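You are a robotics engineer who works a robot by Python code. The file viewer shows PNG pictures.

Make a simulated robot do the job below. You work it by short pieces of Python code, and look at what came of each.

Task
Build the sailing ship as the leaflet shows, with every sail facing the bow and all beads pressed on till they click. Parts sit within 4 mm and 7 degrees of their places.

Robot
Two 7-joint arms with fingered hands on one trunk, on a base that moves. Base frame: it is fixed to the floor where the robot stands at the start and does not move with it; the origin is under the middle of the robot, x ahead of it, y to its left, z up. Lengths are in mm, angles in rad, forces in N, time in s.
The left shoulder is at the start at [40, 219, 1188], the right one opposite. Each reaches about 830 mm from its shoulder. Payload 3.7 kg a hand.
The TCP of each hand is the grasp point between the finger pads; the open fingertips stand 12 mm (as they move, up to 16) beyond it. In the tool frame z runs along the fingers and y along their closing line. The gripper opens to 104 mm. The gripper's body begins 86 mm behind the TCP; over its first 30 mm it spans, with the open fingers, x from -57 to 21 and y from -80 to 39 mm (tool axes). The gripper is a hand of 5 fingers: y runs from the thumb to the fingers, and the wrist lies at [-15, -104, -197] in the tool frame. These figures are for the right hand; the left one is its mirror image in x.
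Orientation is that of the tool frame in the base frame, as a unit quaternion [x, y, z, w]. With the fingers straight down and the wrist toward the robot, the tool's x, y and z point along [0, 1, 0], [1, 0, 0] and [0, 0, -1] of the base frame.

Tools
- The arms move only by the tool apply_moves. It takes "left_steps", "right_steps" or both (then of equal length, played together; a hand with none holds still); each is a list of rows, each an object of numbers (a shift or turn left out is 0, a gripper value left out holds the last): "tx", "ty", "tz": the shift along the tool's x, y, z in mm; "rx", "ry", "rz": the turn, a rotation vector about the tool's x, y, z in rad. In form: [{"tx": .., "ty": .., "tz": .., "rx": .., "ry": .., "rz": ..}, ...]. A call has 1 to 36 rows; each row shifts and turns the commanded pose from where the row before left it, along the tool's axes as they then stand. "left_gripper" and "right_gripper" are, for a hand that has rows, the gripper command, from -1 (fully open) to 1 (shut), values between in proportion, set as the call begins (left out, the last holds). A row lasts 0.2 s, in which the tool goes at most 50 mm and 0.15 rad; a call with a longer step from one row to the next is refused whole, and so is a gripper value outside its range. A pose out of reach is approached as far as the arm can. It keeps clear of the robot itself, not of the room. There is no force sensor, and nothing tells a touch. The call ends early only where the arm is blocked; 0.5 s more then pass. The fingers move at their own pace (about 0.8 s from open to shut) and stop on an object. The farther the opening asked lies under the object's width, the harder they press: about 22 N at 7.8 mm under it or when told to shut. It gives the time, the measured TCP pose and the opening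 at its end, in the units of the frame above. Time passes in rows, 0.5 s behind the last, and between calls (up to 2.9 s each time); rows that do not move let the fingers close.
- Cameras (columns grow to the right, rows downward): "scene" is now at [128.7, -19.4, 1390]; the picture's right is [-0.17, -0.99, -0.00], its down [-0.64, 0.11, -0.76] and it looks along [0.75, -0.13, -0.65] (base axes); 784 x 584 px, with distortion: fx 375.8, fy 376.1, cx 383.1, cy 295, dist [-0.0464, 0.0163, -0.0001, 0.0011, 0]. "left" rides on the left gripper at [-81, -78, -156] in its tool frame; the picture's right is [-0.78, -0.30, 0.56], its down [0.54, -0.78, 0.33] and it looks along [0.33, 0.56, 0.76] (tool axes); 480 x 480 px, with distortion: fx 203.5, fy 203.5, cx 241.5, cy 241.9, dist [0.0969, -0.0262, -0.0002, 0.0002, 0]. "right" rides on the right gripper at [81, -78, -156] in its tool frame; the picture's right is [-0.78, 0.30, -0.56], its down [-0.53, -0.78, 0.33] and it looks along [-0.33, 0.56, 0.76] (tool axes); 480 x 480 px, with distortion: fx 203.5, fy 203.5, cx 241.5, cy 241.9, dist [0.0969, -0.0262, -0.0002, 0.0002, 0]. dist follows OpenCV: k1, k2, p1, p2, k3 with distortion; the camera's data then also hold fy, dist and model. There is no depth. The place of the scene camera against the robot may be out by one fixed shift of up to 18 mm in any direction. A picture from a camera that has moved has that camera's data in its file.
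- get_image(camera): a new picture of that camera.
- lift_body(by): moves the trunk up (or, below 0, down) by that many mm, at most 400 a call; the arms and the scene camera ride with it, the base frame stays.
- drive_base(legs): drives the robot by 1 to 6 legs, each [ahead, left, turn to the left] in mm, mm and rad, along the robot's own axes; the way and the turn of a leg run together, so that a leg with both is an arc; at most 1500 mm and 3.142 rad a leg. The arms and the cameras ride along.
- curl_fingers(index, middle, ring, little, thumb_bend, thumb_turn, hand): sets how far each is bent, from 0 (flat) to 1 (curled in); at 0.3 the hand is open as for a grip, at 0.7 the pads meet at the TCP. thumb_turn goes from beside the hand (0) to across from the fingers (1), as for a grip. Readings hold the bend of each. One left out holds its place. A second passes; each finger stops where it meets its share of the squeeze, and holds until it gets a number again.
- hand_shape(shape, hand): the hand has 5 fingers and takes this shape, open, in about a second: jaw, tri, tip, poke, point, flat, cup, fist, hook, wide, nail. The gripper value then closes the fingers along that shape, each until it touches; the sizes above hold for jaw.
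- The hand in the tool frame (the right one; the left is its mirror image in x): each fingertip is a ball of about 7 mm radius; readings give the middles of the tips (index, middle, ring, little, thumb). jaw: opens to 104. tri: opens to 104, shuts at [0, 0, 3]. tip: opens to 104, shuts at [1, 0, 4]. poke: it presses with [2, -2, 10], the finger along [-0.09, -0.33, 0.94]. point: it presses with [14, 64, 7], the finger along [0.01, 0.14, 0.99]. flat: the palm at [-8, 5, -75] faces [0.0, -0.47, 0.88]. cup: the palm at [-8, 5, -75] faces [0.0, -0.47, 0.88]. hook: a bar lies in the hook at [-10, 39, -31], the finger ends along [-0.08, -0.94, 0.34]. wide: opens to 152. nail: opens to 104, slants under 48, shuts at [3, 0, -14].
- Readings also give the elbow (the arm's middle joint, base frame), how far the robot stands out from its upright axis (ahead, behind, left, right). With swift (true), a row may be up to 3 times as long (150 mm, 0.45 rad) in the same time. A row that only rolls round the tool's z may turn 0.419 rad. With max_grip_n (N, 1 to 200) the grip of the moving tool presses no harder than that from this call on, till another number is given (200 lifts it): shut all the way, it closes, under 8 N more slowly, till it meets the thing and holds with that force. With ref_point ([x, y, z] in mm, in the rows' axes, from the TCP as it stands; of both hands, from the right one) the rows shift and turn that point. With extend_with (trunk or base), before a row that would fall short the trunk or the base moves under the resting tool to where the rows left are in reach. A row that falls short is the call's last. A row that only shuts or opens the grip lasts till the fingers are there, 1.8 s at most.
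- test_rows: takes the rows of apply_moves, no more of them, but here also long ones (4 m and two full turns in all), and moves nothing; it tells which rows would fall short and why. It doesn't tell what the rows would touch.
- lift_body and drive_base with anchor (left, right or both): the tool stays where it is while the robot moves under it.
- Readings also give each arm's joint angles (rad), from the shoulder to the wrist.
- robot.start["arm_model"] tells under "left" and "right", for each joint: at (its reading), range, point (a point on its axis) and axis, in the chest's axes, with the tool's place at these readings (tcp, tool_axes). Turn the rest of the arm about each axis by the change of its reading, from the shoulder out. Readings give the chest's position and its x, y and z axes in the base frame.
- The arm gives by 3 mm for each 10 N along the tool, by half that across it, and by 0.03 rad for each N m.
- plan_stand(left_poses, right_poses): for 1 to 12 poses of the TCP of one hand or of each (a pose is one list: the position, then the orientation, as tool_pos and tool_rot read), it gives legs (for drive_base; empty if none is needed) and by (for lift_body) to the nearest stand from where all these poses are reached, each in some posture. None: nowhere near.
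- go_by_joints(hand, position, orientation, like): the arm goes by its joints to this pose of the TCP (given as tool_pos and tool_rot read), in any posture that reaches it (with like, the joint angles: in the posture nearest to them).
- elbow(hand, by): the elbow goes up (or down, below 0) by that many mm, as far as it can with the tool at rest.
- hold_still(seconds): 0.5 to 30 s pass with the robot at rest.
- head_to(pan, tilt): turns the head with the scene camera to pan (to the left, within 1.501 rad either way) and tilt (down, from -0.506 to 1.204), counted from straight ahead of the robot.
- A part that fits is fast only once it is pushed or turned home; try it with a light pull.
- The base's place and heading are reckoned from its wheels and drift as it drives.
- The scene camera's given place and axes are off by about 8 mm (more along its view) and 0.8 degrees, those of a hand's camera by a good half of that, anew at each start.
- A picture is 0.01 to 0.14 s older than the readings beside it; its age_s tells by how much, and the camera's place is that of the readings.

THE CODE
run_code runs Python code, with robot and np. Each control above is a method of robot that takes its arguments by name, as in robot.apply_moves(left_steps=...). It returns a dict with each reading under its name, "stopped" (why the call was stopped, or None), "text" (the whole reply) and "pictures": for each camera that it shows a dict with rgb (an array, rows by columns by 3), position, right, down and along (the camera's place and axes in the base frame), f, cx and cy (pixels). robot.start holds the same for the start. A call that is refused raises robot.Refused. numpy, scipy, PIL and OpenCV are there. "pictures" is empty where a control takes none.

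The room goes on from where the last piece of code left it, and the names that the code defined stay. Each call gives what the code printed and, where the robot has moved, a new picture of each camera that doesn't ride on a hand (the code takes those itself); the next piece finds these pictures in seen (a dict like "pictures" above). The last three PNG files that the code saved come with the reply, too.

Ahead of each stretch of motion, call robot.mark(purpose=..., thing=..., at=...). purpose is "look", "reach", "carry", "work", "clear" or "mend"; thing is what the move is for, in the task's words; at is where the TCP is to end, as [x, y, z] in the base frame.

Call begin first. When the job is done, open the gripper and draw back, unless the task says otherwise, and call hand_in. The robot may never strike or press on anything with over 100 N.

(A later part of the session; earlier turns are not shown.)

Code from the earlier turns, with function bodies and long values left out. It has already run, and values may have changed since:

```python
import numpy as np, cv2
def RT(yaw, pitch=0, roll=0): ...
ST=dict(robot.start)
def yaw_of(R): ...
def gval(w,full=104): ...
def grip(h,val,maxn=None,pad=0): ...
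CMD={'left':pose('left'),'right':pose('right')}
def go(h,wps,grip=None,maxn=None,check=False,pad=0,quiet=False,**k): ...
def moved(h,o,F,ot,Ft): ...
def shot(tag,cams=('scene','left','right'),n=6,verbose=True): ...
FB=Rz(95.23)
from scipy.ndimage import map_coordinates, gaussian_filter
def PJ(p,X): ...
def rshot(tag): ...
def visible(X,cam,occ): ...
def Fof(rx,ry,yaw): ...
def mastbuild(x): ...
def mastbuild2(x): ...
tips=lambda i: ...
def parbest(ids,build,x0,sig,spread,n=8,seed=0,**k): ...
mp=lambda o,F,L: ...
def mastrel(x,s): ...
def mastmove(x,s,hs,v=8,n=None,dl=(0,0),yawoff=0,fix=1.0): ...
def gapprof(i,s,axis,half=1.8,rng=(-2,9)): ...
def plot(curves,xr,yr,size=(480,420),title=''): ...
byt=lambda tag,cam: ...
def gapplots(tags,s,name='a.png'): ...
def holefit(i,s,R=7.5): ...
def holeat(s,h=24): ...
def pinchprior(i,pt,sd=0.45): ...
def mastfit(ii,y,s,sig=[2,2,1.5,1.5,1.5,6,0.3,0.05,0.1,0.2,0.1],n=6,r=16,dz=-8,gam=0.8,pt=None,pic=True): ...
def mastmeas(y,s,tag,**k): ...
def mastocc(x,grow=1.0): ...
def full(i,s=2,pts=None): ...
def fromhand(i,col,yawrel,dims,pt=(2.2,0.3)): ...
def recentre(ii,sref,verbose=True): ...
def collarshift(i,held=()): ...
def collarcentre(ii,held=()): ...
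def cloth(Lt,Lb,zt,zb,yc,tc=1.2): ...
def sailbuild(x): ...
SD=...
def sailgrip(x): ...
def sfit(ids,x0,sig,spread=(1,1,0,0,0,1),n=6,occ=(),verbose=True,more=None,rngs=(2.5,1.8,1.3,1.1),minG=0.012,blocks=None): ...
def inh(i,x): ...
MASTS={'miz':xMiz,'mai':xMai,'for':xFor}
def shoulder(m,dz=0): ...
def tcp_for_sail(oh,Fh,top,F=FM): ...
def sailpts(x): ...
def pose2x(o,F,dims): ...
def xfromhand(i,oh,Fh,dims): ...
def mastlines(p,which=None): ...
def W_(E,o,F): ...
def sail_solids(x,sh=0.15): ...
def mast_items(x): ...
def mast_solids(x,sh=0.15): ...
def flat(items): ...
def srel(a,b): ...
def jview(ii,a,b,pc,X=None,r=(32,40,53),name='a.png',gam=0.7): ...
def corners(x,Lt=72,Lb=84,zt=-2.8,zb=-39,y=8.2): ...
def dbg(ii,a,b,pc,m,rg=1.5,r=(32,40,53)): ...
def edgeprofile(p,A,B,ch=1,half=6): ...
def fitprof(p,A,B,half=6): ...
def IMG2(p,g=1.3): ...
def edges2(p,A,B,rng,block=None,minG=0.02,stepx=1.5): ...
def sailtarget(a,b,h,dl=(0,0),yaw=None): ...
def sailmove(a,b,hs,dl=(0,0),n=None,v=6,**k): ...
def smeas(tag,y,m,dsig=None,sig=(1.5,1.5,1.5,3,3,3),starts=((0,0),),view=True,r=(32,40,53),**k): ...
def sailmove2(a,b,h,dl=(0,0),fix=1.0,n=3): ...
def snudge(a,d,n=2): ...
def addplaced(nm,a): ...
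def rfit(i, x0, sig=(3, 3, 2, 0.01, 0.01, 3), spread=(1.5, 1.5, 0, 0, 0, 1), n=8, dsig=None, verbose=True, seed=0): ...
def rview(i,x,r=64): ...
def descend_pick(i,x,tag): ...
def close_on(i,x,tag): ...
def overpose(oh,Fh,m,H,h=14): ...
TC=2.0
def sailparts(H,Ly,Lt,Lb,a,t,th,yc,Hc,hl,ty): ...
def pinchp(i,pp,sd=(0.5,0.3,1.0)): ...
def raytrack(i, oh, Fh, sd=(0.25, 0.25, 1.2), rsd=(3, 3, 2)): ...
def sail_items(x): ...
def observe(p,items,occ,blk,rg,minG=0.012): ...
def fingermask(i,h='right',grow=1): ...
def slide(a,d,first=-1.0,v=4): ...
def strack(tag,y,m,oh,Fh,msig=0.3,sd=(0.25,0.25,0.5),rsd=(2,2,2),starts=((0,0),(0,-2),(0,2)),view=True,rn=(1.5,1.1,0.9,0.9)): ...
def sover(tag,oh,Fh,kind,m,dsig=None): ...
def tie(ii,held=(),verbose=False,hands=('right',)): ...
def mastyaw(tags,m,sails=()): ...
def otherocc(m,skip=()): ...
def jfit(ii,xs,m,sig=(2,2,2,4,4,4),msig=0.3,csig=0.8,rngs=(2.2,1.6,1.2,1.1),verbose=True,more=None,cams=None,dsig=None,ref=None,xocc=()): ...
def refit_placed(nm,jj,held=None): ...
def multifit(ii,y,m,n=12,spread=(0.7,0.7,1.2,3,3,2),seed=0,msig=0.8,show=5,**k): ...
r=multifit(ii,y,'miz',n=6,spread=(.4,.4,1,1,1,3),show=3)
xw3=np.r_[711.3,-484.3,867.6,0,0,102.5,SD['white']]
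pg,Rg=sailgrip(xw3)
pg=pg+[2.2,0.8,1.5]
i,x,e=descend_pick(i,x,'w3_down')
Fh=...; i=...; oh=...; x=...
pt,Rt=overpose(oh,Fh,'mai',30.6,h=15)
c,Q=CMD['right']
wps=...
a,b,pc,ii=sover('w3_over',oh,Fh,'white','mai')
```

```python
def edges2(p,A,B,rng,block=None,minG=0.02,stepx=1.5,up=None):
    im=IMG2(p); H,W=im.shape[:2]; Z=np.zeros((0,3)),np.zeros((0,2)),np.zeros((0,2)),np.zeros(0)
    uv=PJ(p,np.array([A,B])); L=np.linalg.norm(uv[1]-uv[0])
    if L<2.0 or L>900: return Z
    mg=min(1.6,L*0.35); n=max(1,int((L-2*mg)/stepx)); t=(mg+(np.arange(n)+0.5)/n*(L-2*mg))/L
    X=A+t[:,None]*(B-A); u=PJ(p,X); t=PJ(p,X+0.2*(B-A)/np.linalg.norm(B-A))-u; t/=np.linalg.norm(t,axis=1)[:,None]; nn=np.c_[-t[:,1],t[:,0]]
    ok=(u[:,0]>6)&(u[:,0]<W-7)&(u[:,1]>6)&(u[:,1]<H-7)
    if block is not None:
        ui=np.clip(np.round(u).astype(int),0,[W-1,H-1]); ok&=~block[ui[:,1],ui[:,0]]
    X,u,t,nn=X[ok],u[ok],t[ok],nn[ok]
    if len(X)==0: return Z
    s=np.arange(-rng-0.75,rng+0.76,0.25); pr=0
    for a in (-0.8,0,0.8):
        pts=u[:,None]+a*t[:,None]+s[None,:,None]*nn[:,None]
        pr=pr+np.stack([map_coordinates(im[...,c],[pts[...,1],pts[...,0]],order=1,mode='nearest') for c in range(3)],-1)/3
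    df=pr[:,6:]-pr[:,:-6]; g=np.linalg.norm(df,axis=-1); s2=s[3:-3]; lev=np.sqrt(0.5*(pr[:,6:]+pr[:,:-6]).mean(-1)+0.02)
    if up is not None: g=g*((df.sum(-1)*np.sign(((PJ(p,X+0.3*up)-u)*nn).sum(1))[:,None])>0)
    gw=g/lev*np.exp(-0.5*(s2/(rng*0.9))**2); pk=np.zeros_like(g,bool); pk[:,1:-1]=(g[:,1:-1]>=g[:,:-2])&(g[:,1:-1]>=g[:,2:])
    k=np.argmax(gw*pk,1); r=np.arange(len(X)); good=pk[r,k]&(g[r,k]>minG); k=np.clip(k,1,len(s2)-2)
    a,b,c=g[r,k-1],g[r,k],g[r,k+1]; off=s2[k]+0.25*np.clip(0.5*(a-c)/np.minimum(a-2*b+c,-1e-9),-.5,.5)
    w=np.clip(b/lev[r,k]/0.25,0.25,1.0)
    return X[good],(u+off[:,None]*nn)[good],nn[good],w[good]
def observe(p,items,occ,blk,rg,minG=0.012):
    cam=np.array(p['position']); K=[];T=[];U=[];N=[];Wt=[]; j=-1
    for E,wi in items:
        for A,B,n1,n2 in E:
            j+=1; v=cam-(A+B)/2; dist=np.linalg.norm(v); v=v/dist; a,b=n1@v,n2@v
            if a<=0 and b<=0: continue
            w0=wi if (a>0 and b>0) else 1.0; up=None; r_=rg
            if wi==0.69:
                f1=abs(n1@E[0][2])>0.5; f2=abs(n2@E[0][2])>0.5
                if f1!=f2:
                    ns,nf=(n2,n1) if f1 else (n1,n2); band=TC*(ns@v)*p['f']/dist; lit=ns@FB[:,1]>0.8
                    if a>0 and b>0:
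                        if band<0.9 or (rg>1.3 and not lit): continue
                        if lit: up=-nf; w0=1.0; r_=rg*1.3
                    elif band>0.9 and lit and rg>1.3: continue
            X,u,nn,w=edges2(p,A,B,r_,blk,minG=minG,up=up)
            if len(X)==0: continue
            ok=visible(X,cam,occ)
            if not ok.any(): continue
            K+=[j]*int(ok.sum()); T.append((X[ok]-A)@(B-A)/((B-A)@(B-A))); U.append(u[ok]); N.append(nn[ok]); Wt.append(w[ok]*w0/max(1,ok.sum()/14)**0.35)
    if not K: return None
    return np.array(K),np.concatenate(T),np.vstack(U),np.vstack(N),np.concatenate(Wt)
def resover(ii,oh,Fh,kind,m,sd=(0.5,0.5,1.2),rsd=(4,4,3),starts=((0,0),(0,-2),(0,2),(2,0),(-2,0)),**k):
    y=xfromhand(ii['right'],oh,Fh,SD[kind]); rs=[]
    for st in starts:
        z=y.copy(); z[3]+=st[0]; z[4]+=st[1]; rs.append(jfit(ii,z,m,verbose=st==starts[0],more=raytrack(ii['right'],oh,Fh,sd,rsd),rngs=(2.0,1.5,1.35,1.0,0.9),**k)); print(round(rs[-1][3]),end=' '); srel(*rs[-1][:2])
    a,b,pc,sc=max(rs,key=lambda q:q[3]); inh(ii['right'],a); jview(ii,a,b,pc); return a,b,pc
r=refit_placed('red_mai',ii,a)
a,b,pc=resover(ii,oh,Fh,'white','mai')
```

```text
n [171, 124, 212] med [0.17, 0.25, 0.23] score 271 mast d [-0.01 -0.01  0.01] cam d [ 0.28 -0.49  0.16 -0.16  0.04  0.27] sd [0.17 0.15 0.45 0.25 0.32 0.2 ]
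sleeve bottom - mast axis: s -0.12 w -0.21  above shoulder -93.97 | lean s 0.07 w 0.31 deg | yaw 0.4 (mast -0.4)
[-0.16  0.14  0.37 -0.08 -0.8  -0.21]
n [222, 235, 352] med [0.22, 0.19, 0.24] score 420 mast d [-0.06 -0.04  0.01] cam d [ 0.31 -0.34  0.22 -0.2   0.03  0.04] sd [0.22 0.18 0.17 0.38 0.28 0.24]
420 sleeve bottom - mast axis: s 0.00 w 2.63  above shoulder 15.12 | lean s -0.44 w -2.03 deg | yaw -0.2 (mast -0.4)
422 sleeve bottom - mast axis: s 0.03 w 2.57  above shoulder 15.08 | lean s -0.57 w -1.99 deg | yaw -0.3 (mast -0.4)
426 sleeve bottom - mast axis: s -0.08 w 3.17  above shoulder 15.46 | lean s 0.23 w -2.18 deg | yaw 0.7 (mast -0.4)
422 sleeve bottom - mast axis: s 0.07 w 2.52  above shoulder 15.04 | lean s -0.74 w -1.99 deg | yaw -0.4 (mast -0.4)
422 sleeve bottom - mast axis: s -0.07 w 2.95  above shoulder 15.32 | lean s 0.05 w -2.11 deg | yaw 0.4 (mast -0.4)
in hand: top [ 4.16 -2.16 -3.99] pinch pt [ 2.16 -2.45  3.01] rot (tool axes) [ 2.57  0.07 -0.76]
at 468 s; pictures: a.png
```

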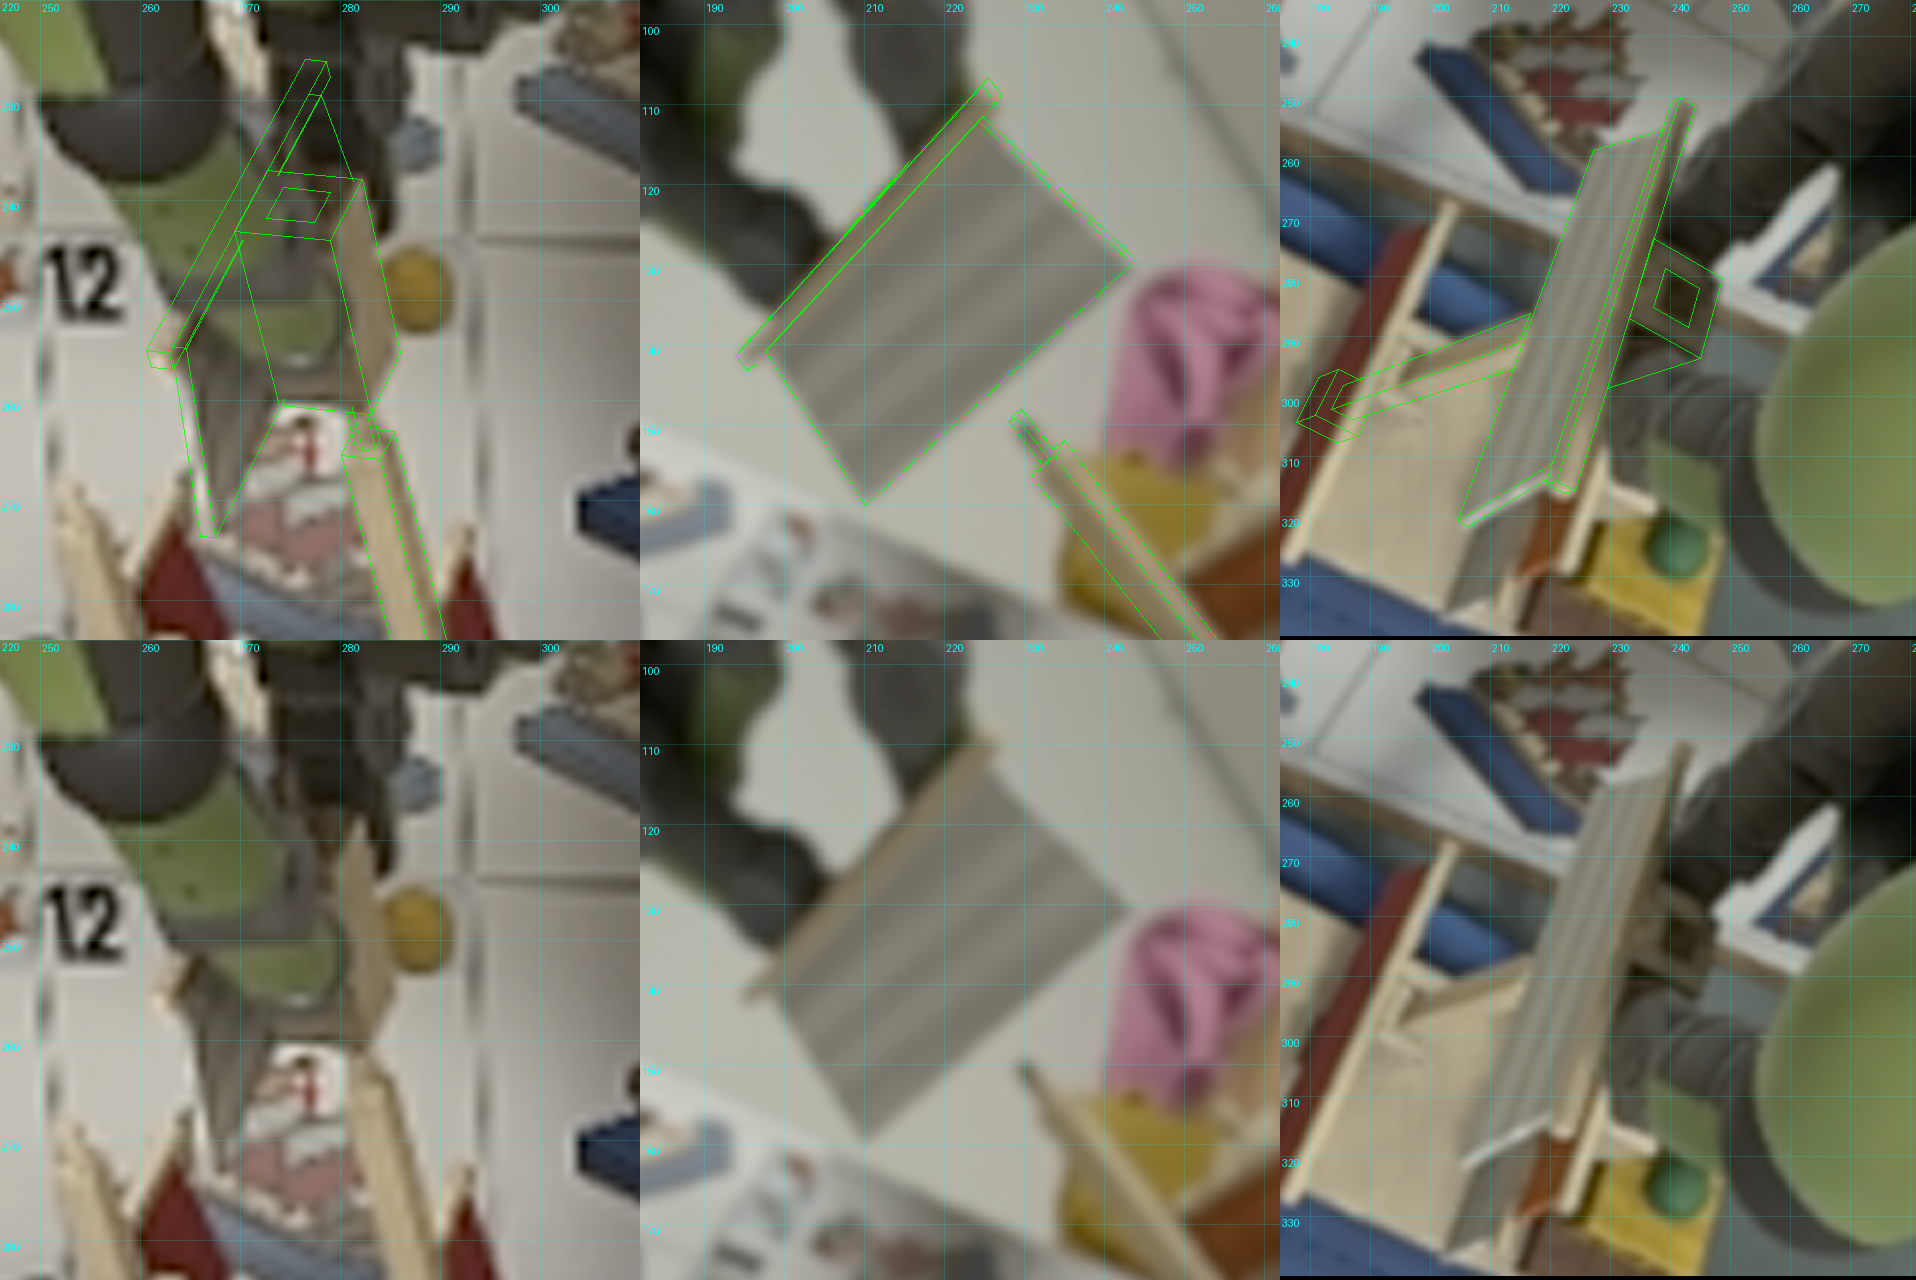

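```python
MASTS['mai']=b.copy(); oh,Fh=inh(ii['right'],a)
c,Q=CMD['right']
go('right',[(c+FB@[0.3,-2.8,-1.5],Q),(c+FB@[0.3,-2.8,-13.0],Q)],v=3.5,v0=0.8,v1=0.6,blend=1,pad=1); print(ST['right_fingertips'][0],ST['right_fingertips'][4])
y=a.copy(); y[:3]+=FB@[0.3,-2.8,-13]
def sagain(tag,y,kind,m,oh,Fh,**k):
    ii=shot(tag,verbose=False,n=8); tie(ii,[sailpts(y)]); k.setdefault('sd',(0.4,0.4,0.6)); k.setdefault('starts',((0,0),(0,-2),(0,2))); k.setdefault('rsd',(2.5,2.5,2.5))
    a,b,pc=resover(ii,oh,Fh,kind,m,**k); return a,b,pc,ii
a,b,pc,ii=sagain('w3_pin',y,'white','mai',oh,Fh)
```

```text
in hand: top [ 4.16 -2.16 -3.99] pinch pt [ 2.16 -2.45  3.01] rot (tool axes) [ 2.57  0.07 -0.76]
right t 468.8 at [ 754.5  132.3 1025.9] yaw 4.5 meas-cmd [-3.5 -0.4 -0.5] deg [-0.01 -0.32  0.15] w 9.2 q [ 1.66  0.27 -1.57  1.65  1.03 -1.78  1.81]
[1.4, 9.0, 4.2] [-0.2, -13.7, 3.0]
n [222, 213, 384] med [0.19, 0.24, 0.22] score 427 mast d [ 0.01  0.1  -0.05] cam d [ 0.32 -0.25  0.29 -0.31 -0.16  0.17] sd [0.21 0.16 0.16 0.31 0.35 0.22]
427 sleeve bottom - mast axis: s 0.93 w -0.45  above shoulder 3.74 | lean s 0.26 w -2.89 deg | yaw 0.8 (mast -0.4)
427 sleeve bottom - mast axis: s 0.93 w -0.45  above shoulder 3.71 | lean s 0.28 w -2.81 deg | yaw 0.8 (mast -0.4)
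427 sleeve bottom - mast axis: s 0.92 w -0.44  above shoulder 3.74 | lean s 0.25 w -2.93 deg | yaw 0.7 (mast -0.4)
in hand: top [ 4.23 -2.27 -3.93] pinch pt [ 2.23 -2.65  3.06] rot (tool axes) [ 3.3   0.02 -0.79]
at 469 s; pictures: scene, a.png
```

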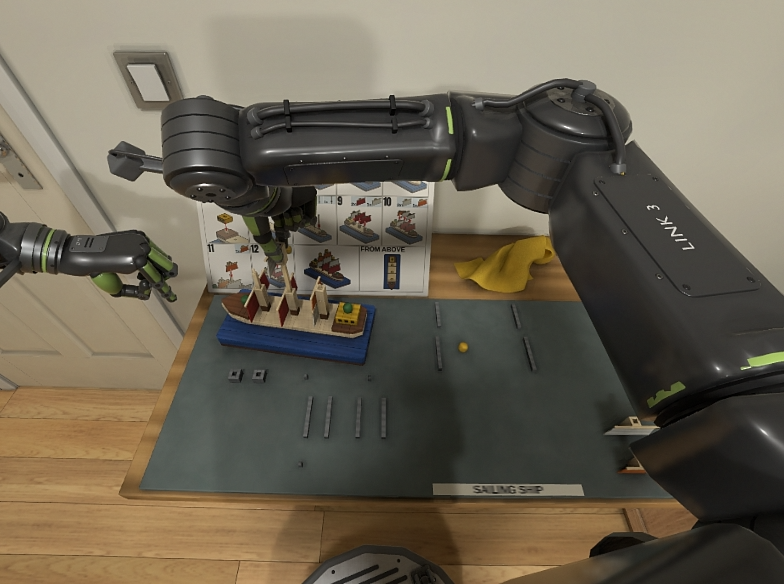

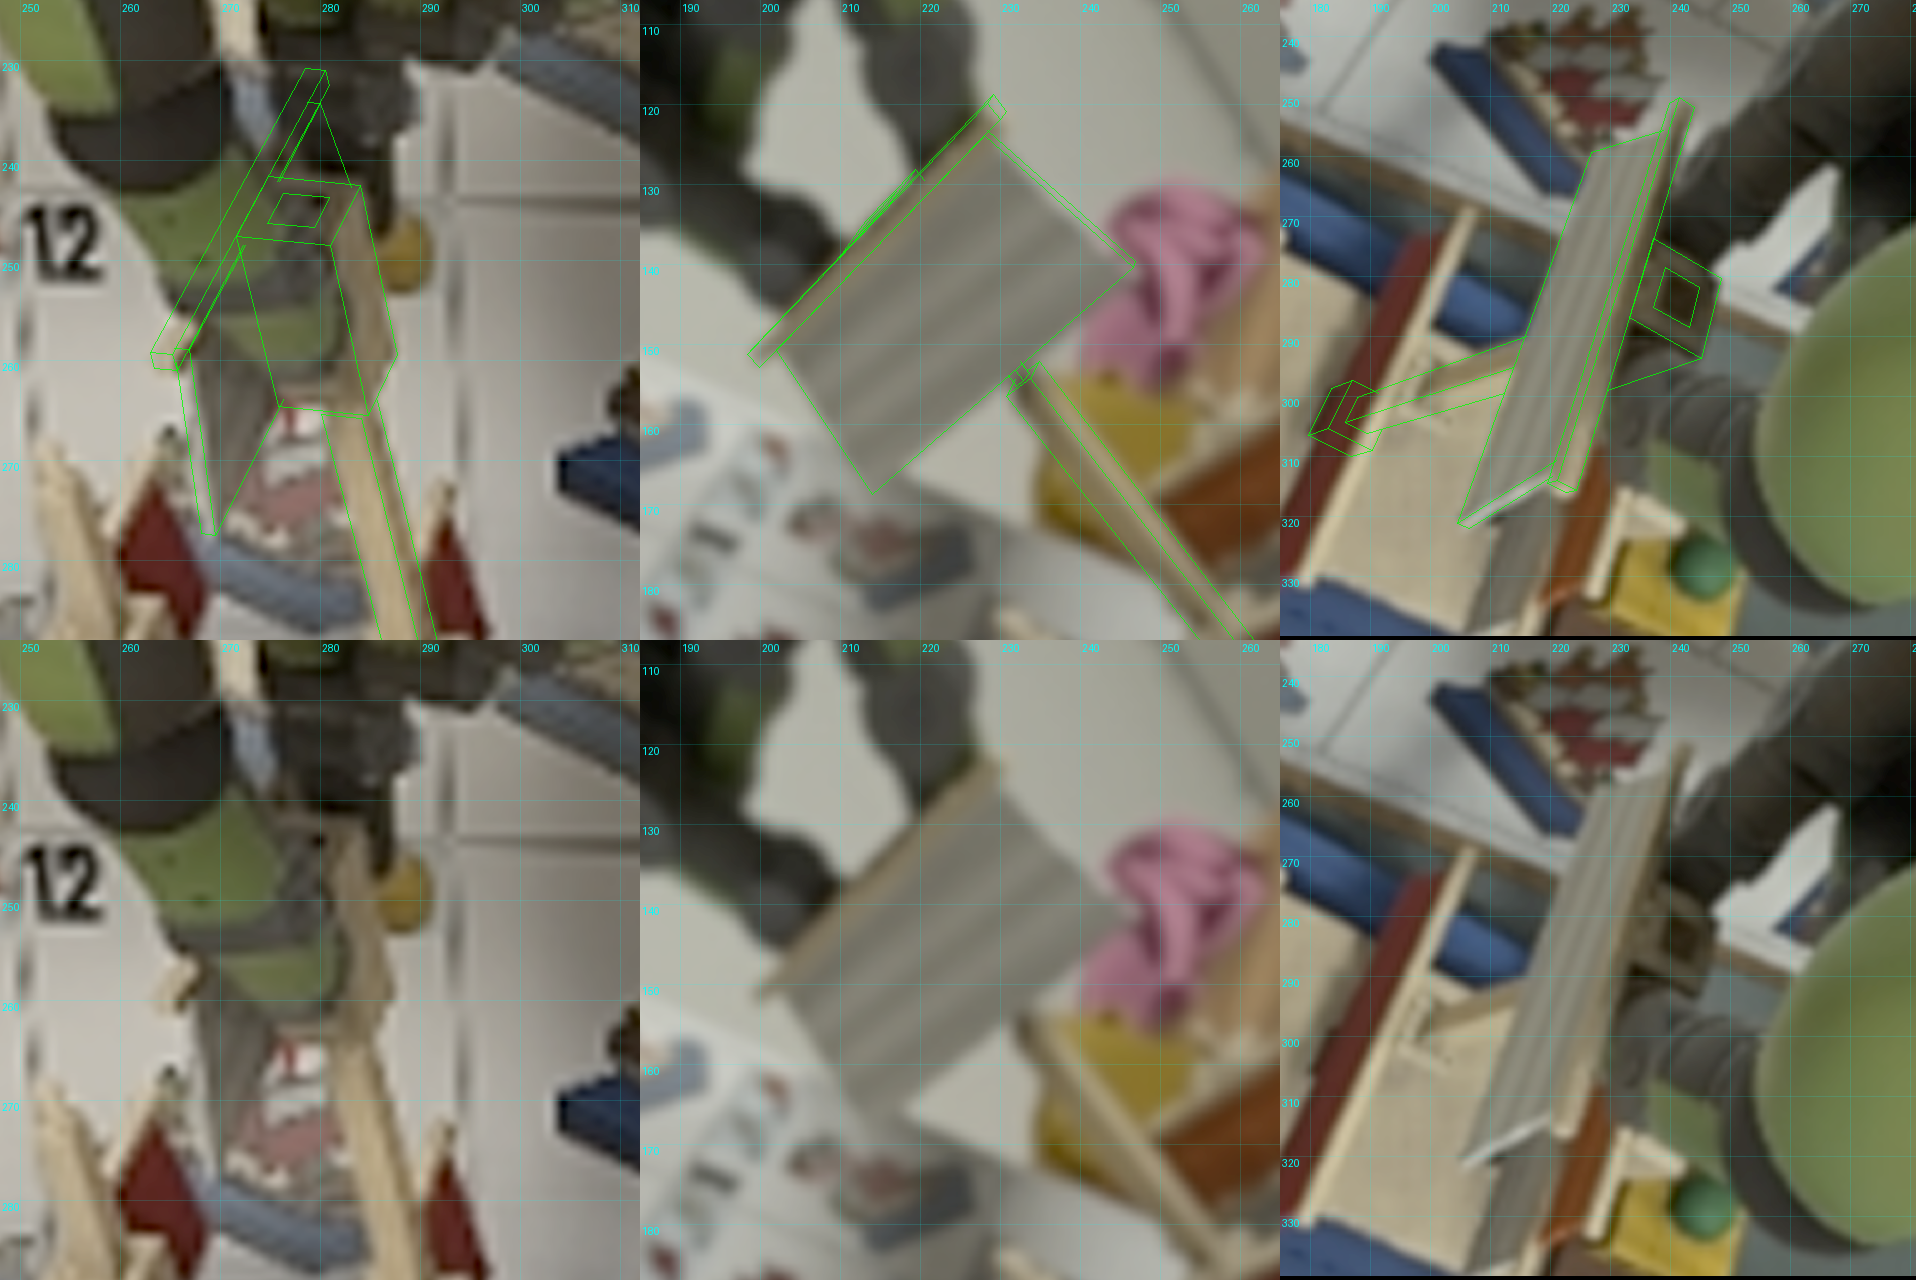

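```python
oh,Fh=inh(ii['right'],a); MASTS['mai']=b.copy()
y=snudge(a,[-0.7,0.5,-2.2])
a,b,pc,ii=sagain('w3_pin2',y,'white','mai',oh,Fh)
```

```text
in hand: top [ 4.23 -2.27 -3.93] pinch pt [ 2.23 -2.65  3.06] rot (tool axes) [ 3.3   0.02 -0.79]
right t 469.7 at [ 754.4  130.9 1024.2] yaw 4.5 meas-cmd [-3.2 -1.1  0. ] deg [-0.01 -0.32  0.15] w 9.2 q [ 1.66  0.28 -1.57  1.66  1.03 -1.78  1.81]
[1.4, 9.0, 4.2] [-0.2, -13.7, 3.0]
n [226, 213, 381] med [0.17, 0.26, 0.23] score 425 mast d [-0.    0.05  0.01] cam d [ 0.36 -0.3   0.32 -0.32 -0.23  0.18] sd [0.21 0.17 0.17 0.31 0.33 0.21]
425 sleeve bottom - mast axis: s -0.77 w 0.62  above shoulder 1.56 | lean s 0.30 w -2.09 deg | yaw 1.1 (mast -0.4)
425 sleeve bottom - mast axis: s -0.77 w 0.61  above shoulder 1.56 | lean s 0.30 w -2.06 deg | yaw 1.1 (mast -0.4)
426 sleeve bottom - mast axis: s -0.78 w 0.62  above shoulder 1.56 | lean s 0.29 w -2.12 deg | yaw 1.1 (mast -0.4)
in hand: top [ 4.23 -2.26 -3.74] pinch pt [ 2.23 -2.56  3.25] rot (tool axes) [ 2.77 -0.01 -1.06]
at 470 s; pictures: scene, a.png
```

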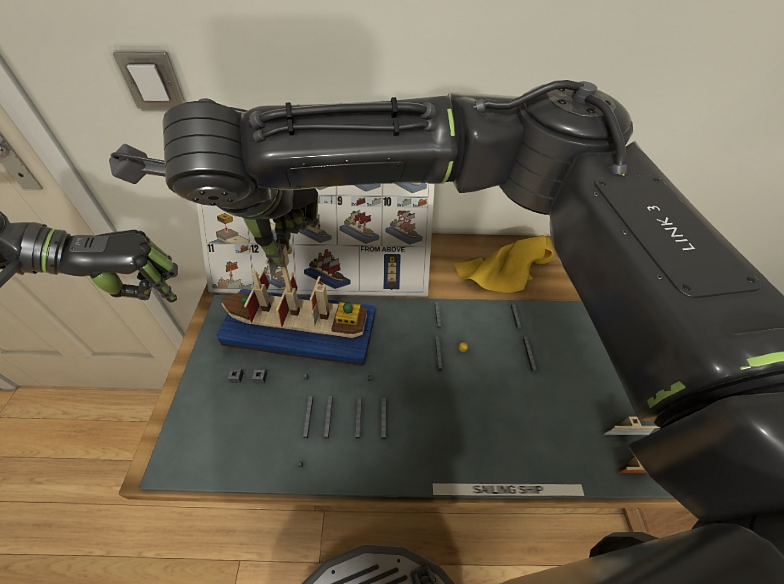

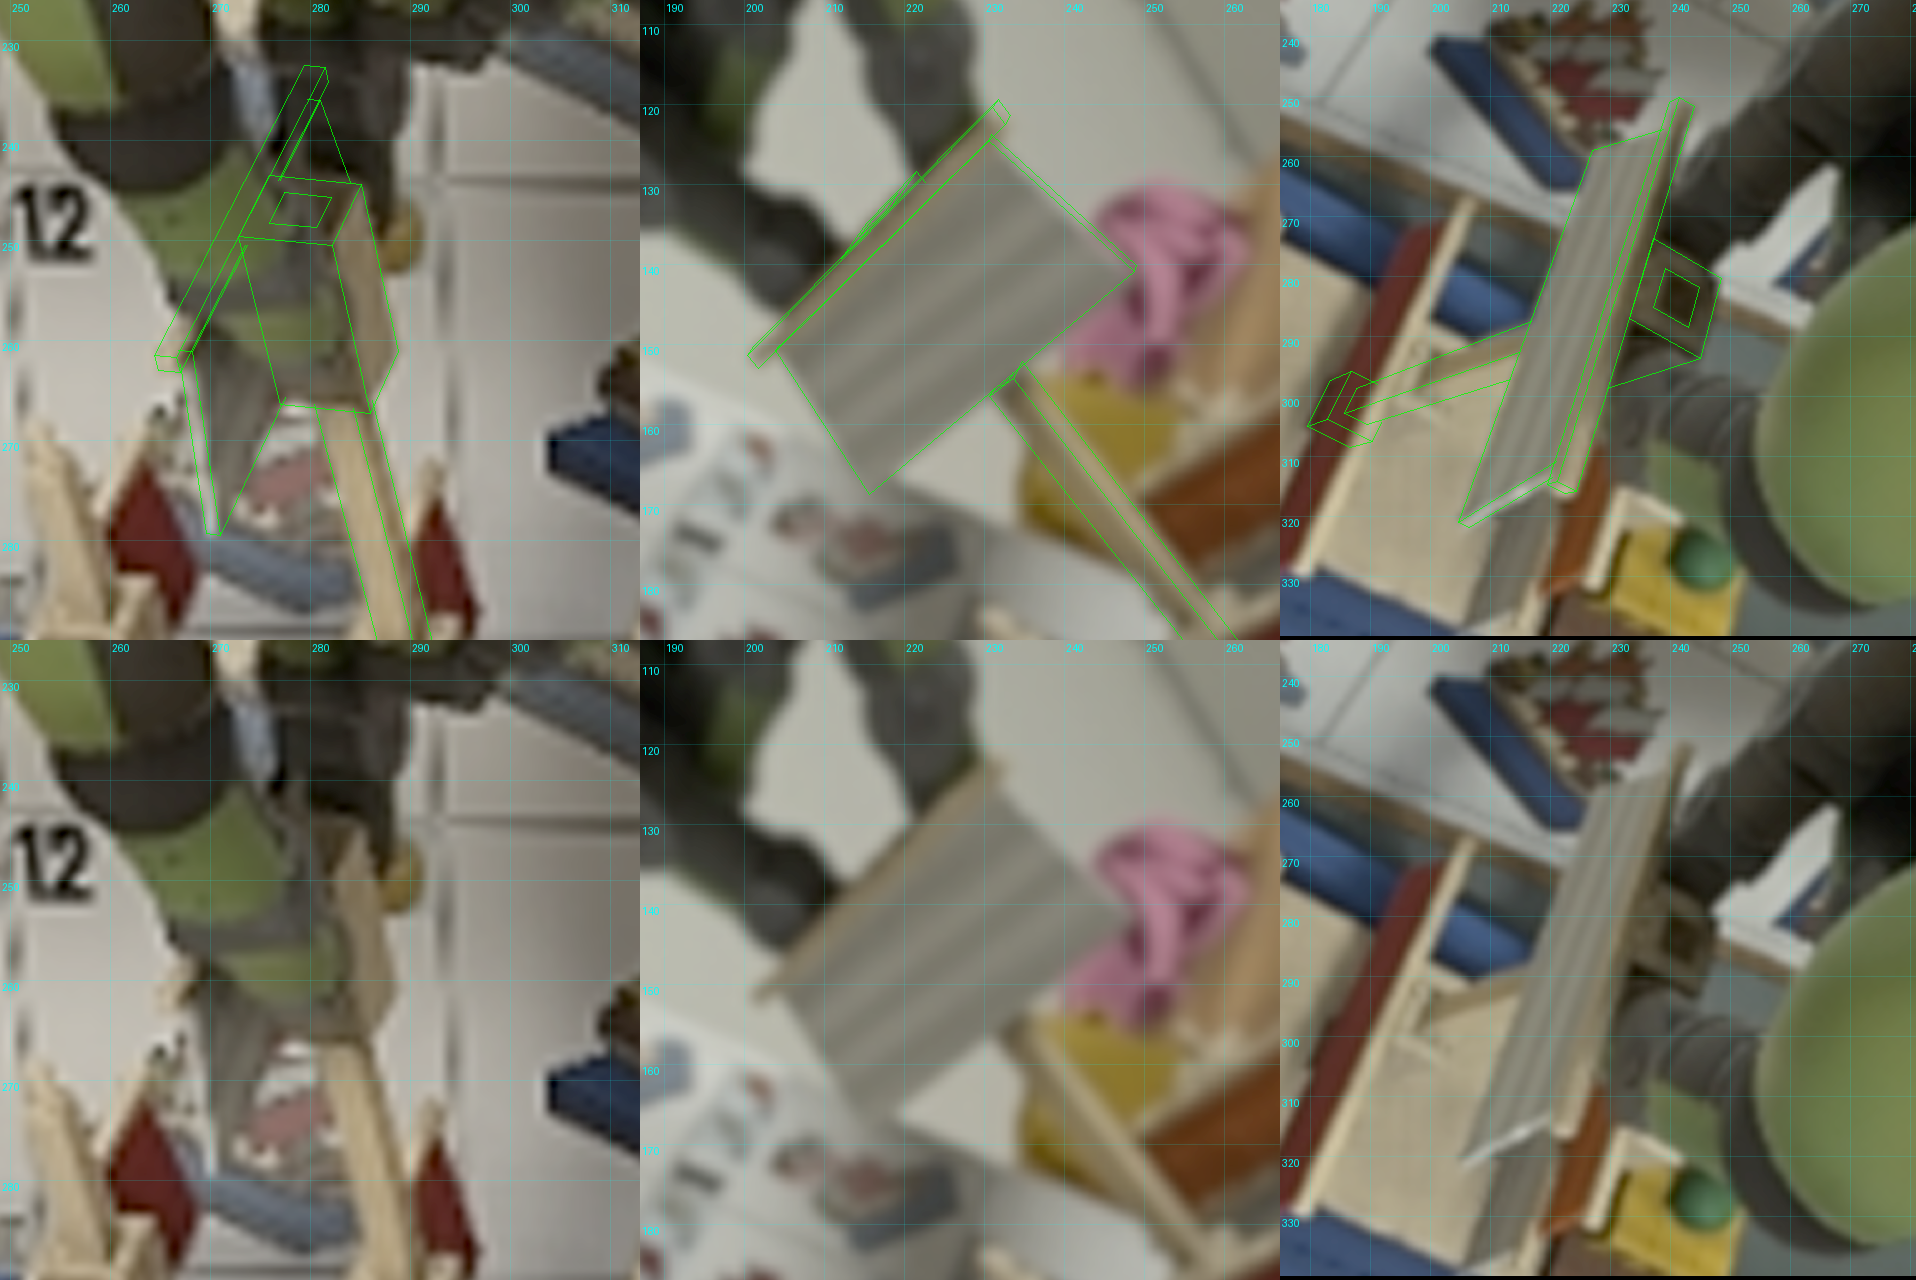

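```python
oh,Fh=inh(ii['right'],a)
y=slide(a,[0.5,-0.35,-5.6],first=-0.2,v=1.5)
a,b,pc,ii=sagain('w3_in',y,'white','mai',oh,Fh,sd=(1,1,1.5),rsd=(4,4,4),msig=0.8)
```

```text
in hand: top [ 4.23 -2.26 -3.74] pinch pt [ 2.23 -2.56  3.25] rot (tool axes) [ 2.77 -0.01 -1.06]
right t 471.0 at [ 755.5  132.3 1016.8] yaw 4.5 meas-cmd [-2.4 -0.2 -1.8] deg [-0.01 -0.32  0.15] w 9.2 q [ 1.65  0.27 -1.58  1.66  1.01 -1.77  1.82]
[1.4, 9.0, 4.2] [-0.2, -13.7, 3.0]
n [213, 192, 380] med [0.19, 0.26, 0.25] score 406 mast d [-0.22  0.41 -0.  ] cam d [ 0.22 -0.29  0.28 -0.27 -0.33  0.23] sd [0.25 0.19 0.18 0.33 0.4  0.23]
406 sleeve bottom - mast axis: s 0.02 w 0.72  above shoulder -4.20 | lean s 0.08 w -2.79 deg | yaw 0.7 (mast -0.4)
406 sleeve bottom - mast axis: s 0.03 w 0.70  above shoulder -4.21 | lean s 0.08 w -2.74 deg | yaw 0.8 (mast -0.4)
406 sleeve bottom - mast axis: s -0.02 w 0.86  above shoulder -4.05 | lean s 0.05 w -3.15 deg | yaw 0.6 (mast -0.4)
in hand: top [ 4.22 -2.15 -3.52] pinch pt [ 2.22 -2.57  3.47] rot (tool axes) [ 3.68  0.05 -0.77]
at 471 s; pictures: scene, a.png
```

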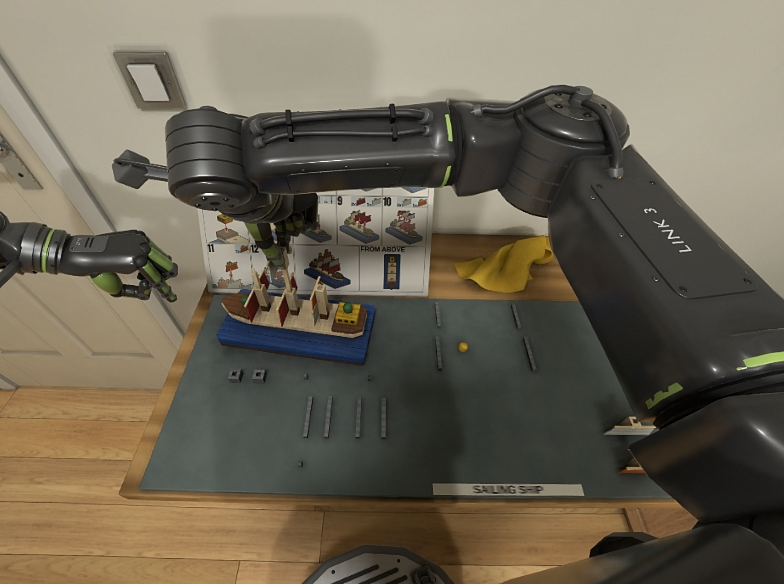

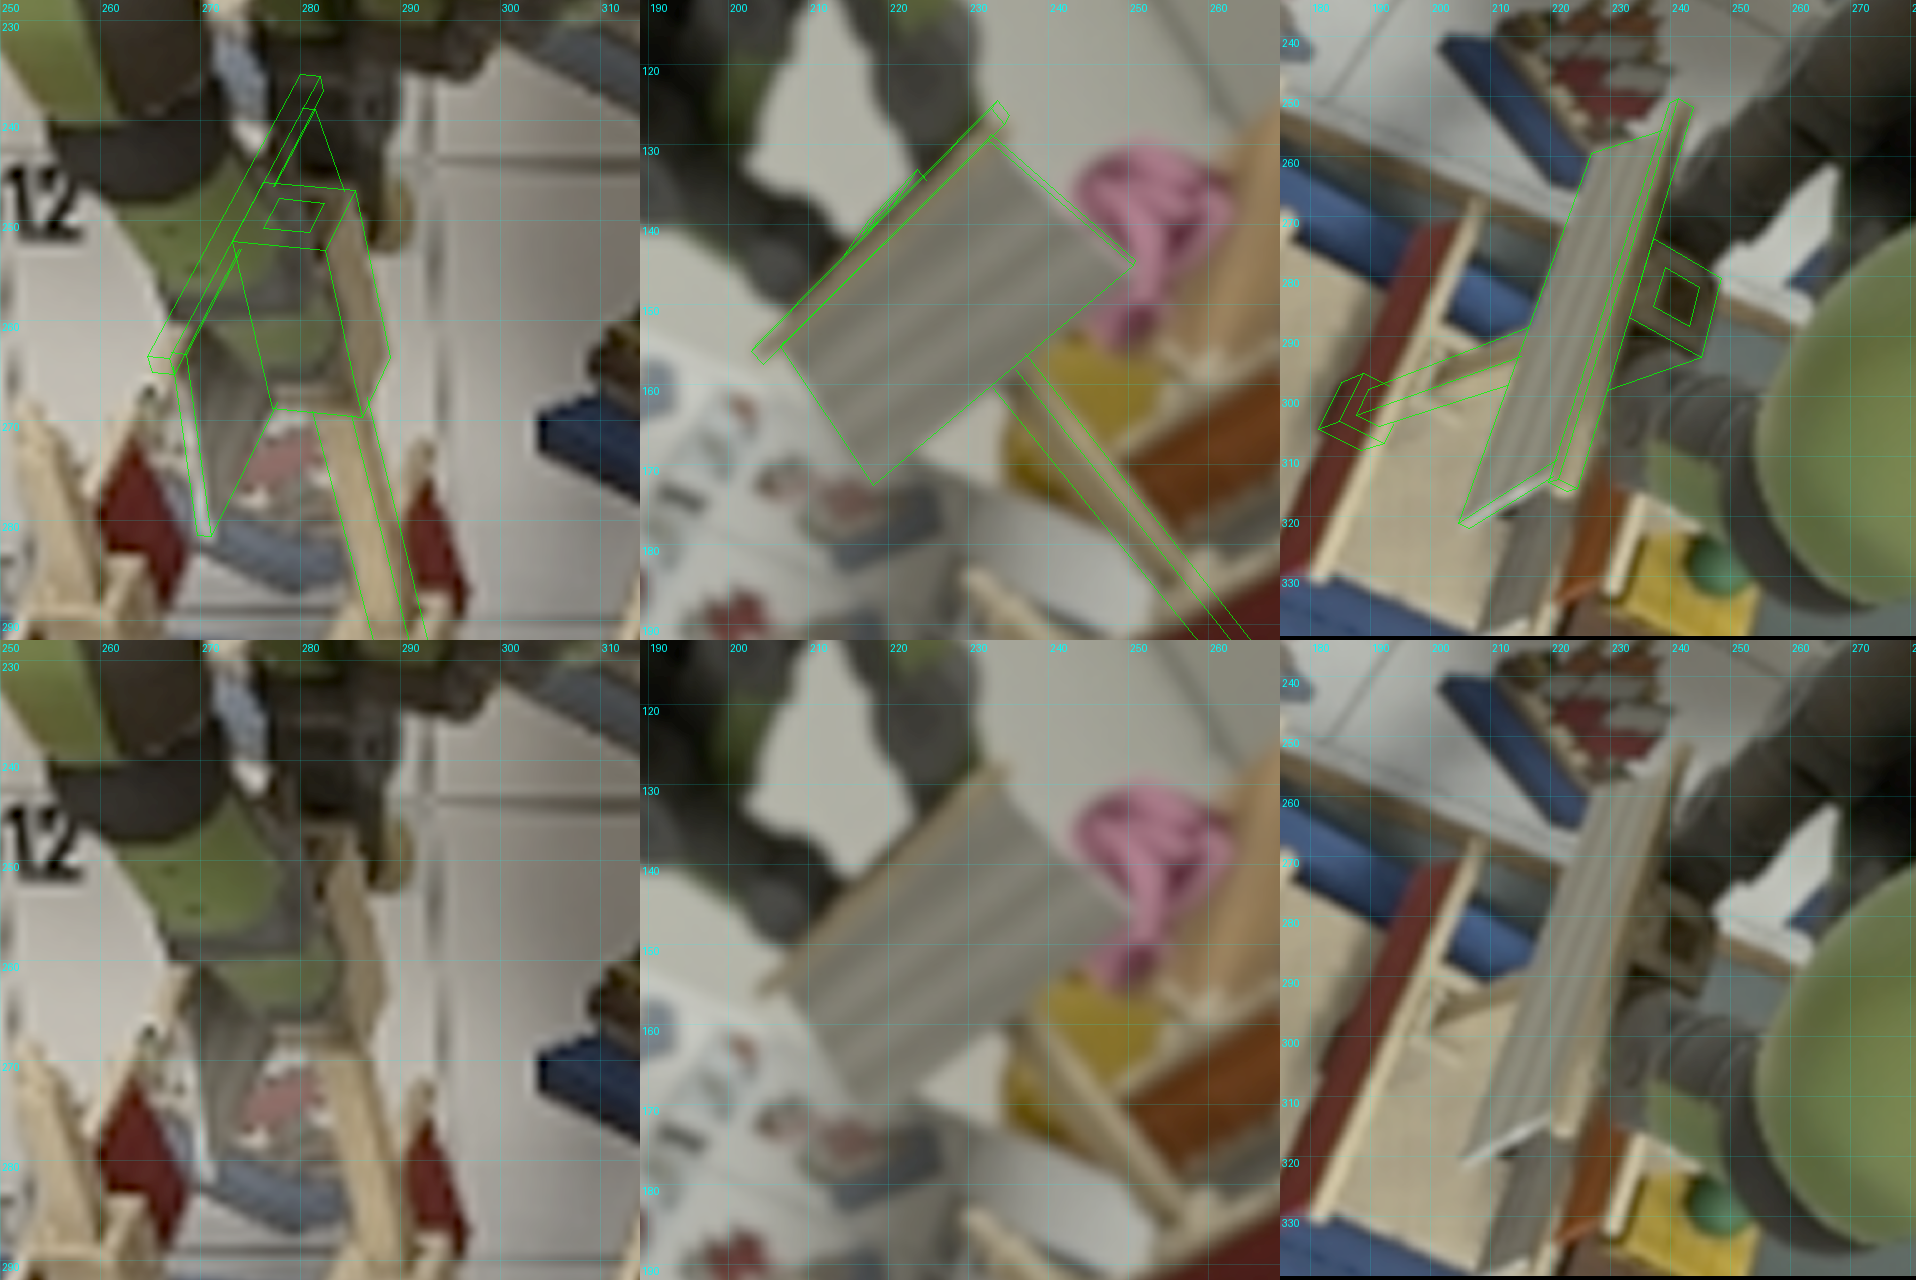

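```python
b0=MASTS['mai'].copy(); b0[5]=5.2
F=Fof(*a[3:6]); wps=[]
for h in (-10,-53.5):
    ot,Ft=sailtarget(a,b0,h,(0,0.3)); wps.append(moved('right',a[:3],F,ot,Ft))
go('right',wps,v=12,blend=2,pad=1,v0=0.7,v1=0.5); print(ST['right_fingertips'][0],ST['right_fingertips'][4])
robot.mark(purpose='clear',thing='white sail',at=[754,130,1025])
grip('right',gval(28))
y=pose2x(*sailtarget(a,b0,-56),SD['white'])
ii=shot('w3_free',verbose=False,n=8); tie(ii,[sailpts(y)])
r=multifit(ii,y,'mai',n=6,spread=(.4,.4,1,1,1,3),show=3); jview(ii,*r[:3])
```

```text
right t 472.6 at [751.  132.  967.6] yaw 3.3 meas-cmd [-4.6  0.6 -1.9] deg [-0.08 -0.09 -0.22] w 9.2 q [ 1.56  0.26 -1.66  1.69  0.89 -1.74  1.92]
[1.4, 9.0, 4.2] [-0.2, -13.7, 3.0]
right [751.2 131.9 968. ] yaw 3.3 z-axis [ 0.057 -0.001 -0.998] w 28.2 q [ 1.56  0.26 -1.66  1.69  0.89 -1.74  1.92] elbow [741.5, -165.0, 1187.6]
t 473.9 stopped None chest [293.8, -120.4, 1191.9]
[[0.4, 21.2, 3.5], [-8.9, -5.4, -50.4], [-25.0, -5.6, -57.4], [-35.6, -8.3, -62.2], [-0.3, -21.7, 3.3]]
303 sleeve bottom - mast axis: s -1.22 w 0.57  above shoulder -54.08 | lean s 5.95 w 1.78 deg | yaw 0.3 (mast -0.4)
303 sleeve bottom - mast axis: s -1.23 w 0.53  above shoulder -54.09 | lean s 5.93 w 1.74 deg | yaw 0.3 (mast -0.4)
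290 sleeve bottom - mast axis: s -1.22 w 0.38  above shoulder -54.77 | lean s 2.02 w -0.52 deg | yaw -0.2 (mast -0.4)
in hand: top [ 5.73 -2.44 -2.56] pinch pt [ 3.02 -2.53  4.19] rot (tool axes) [ 1.26 -5.87 -1.5 ]
mast d [ 0.07 -0.3   0.   -0.  ]
at 474 s; pictures: scene, a.png
```

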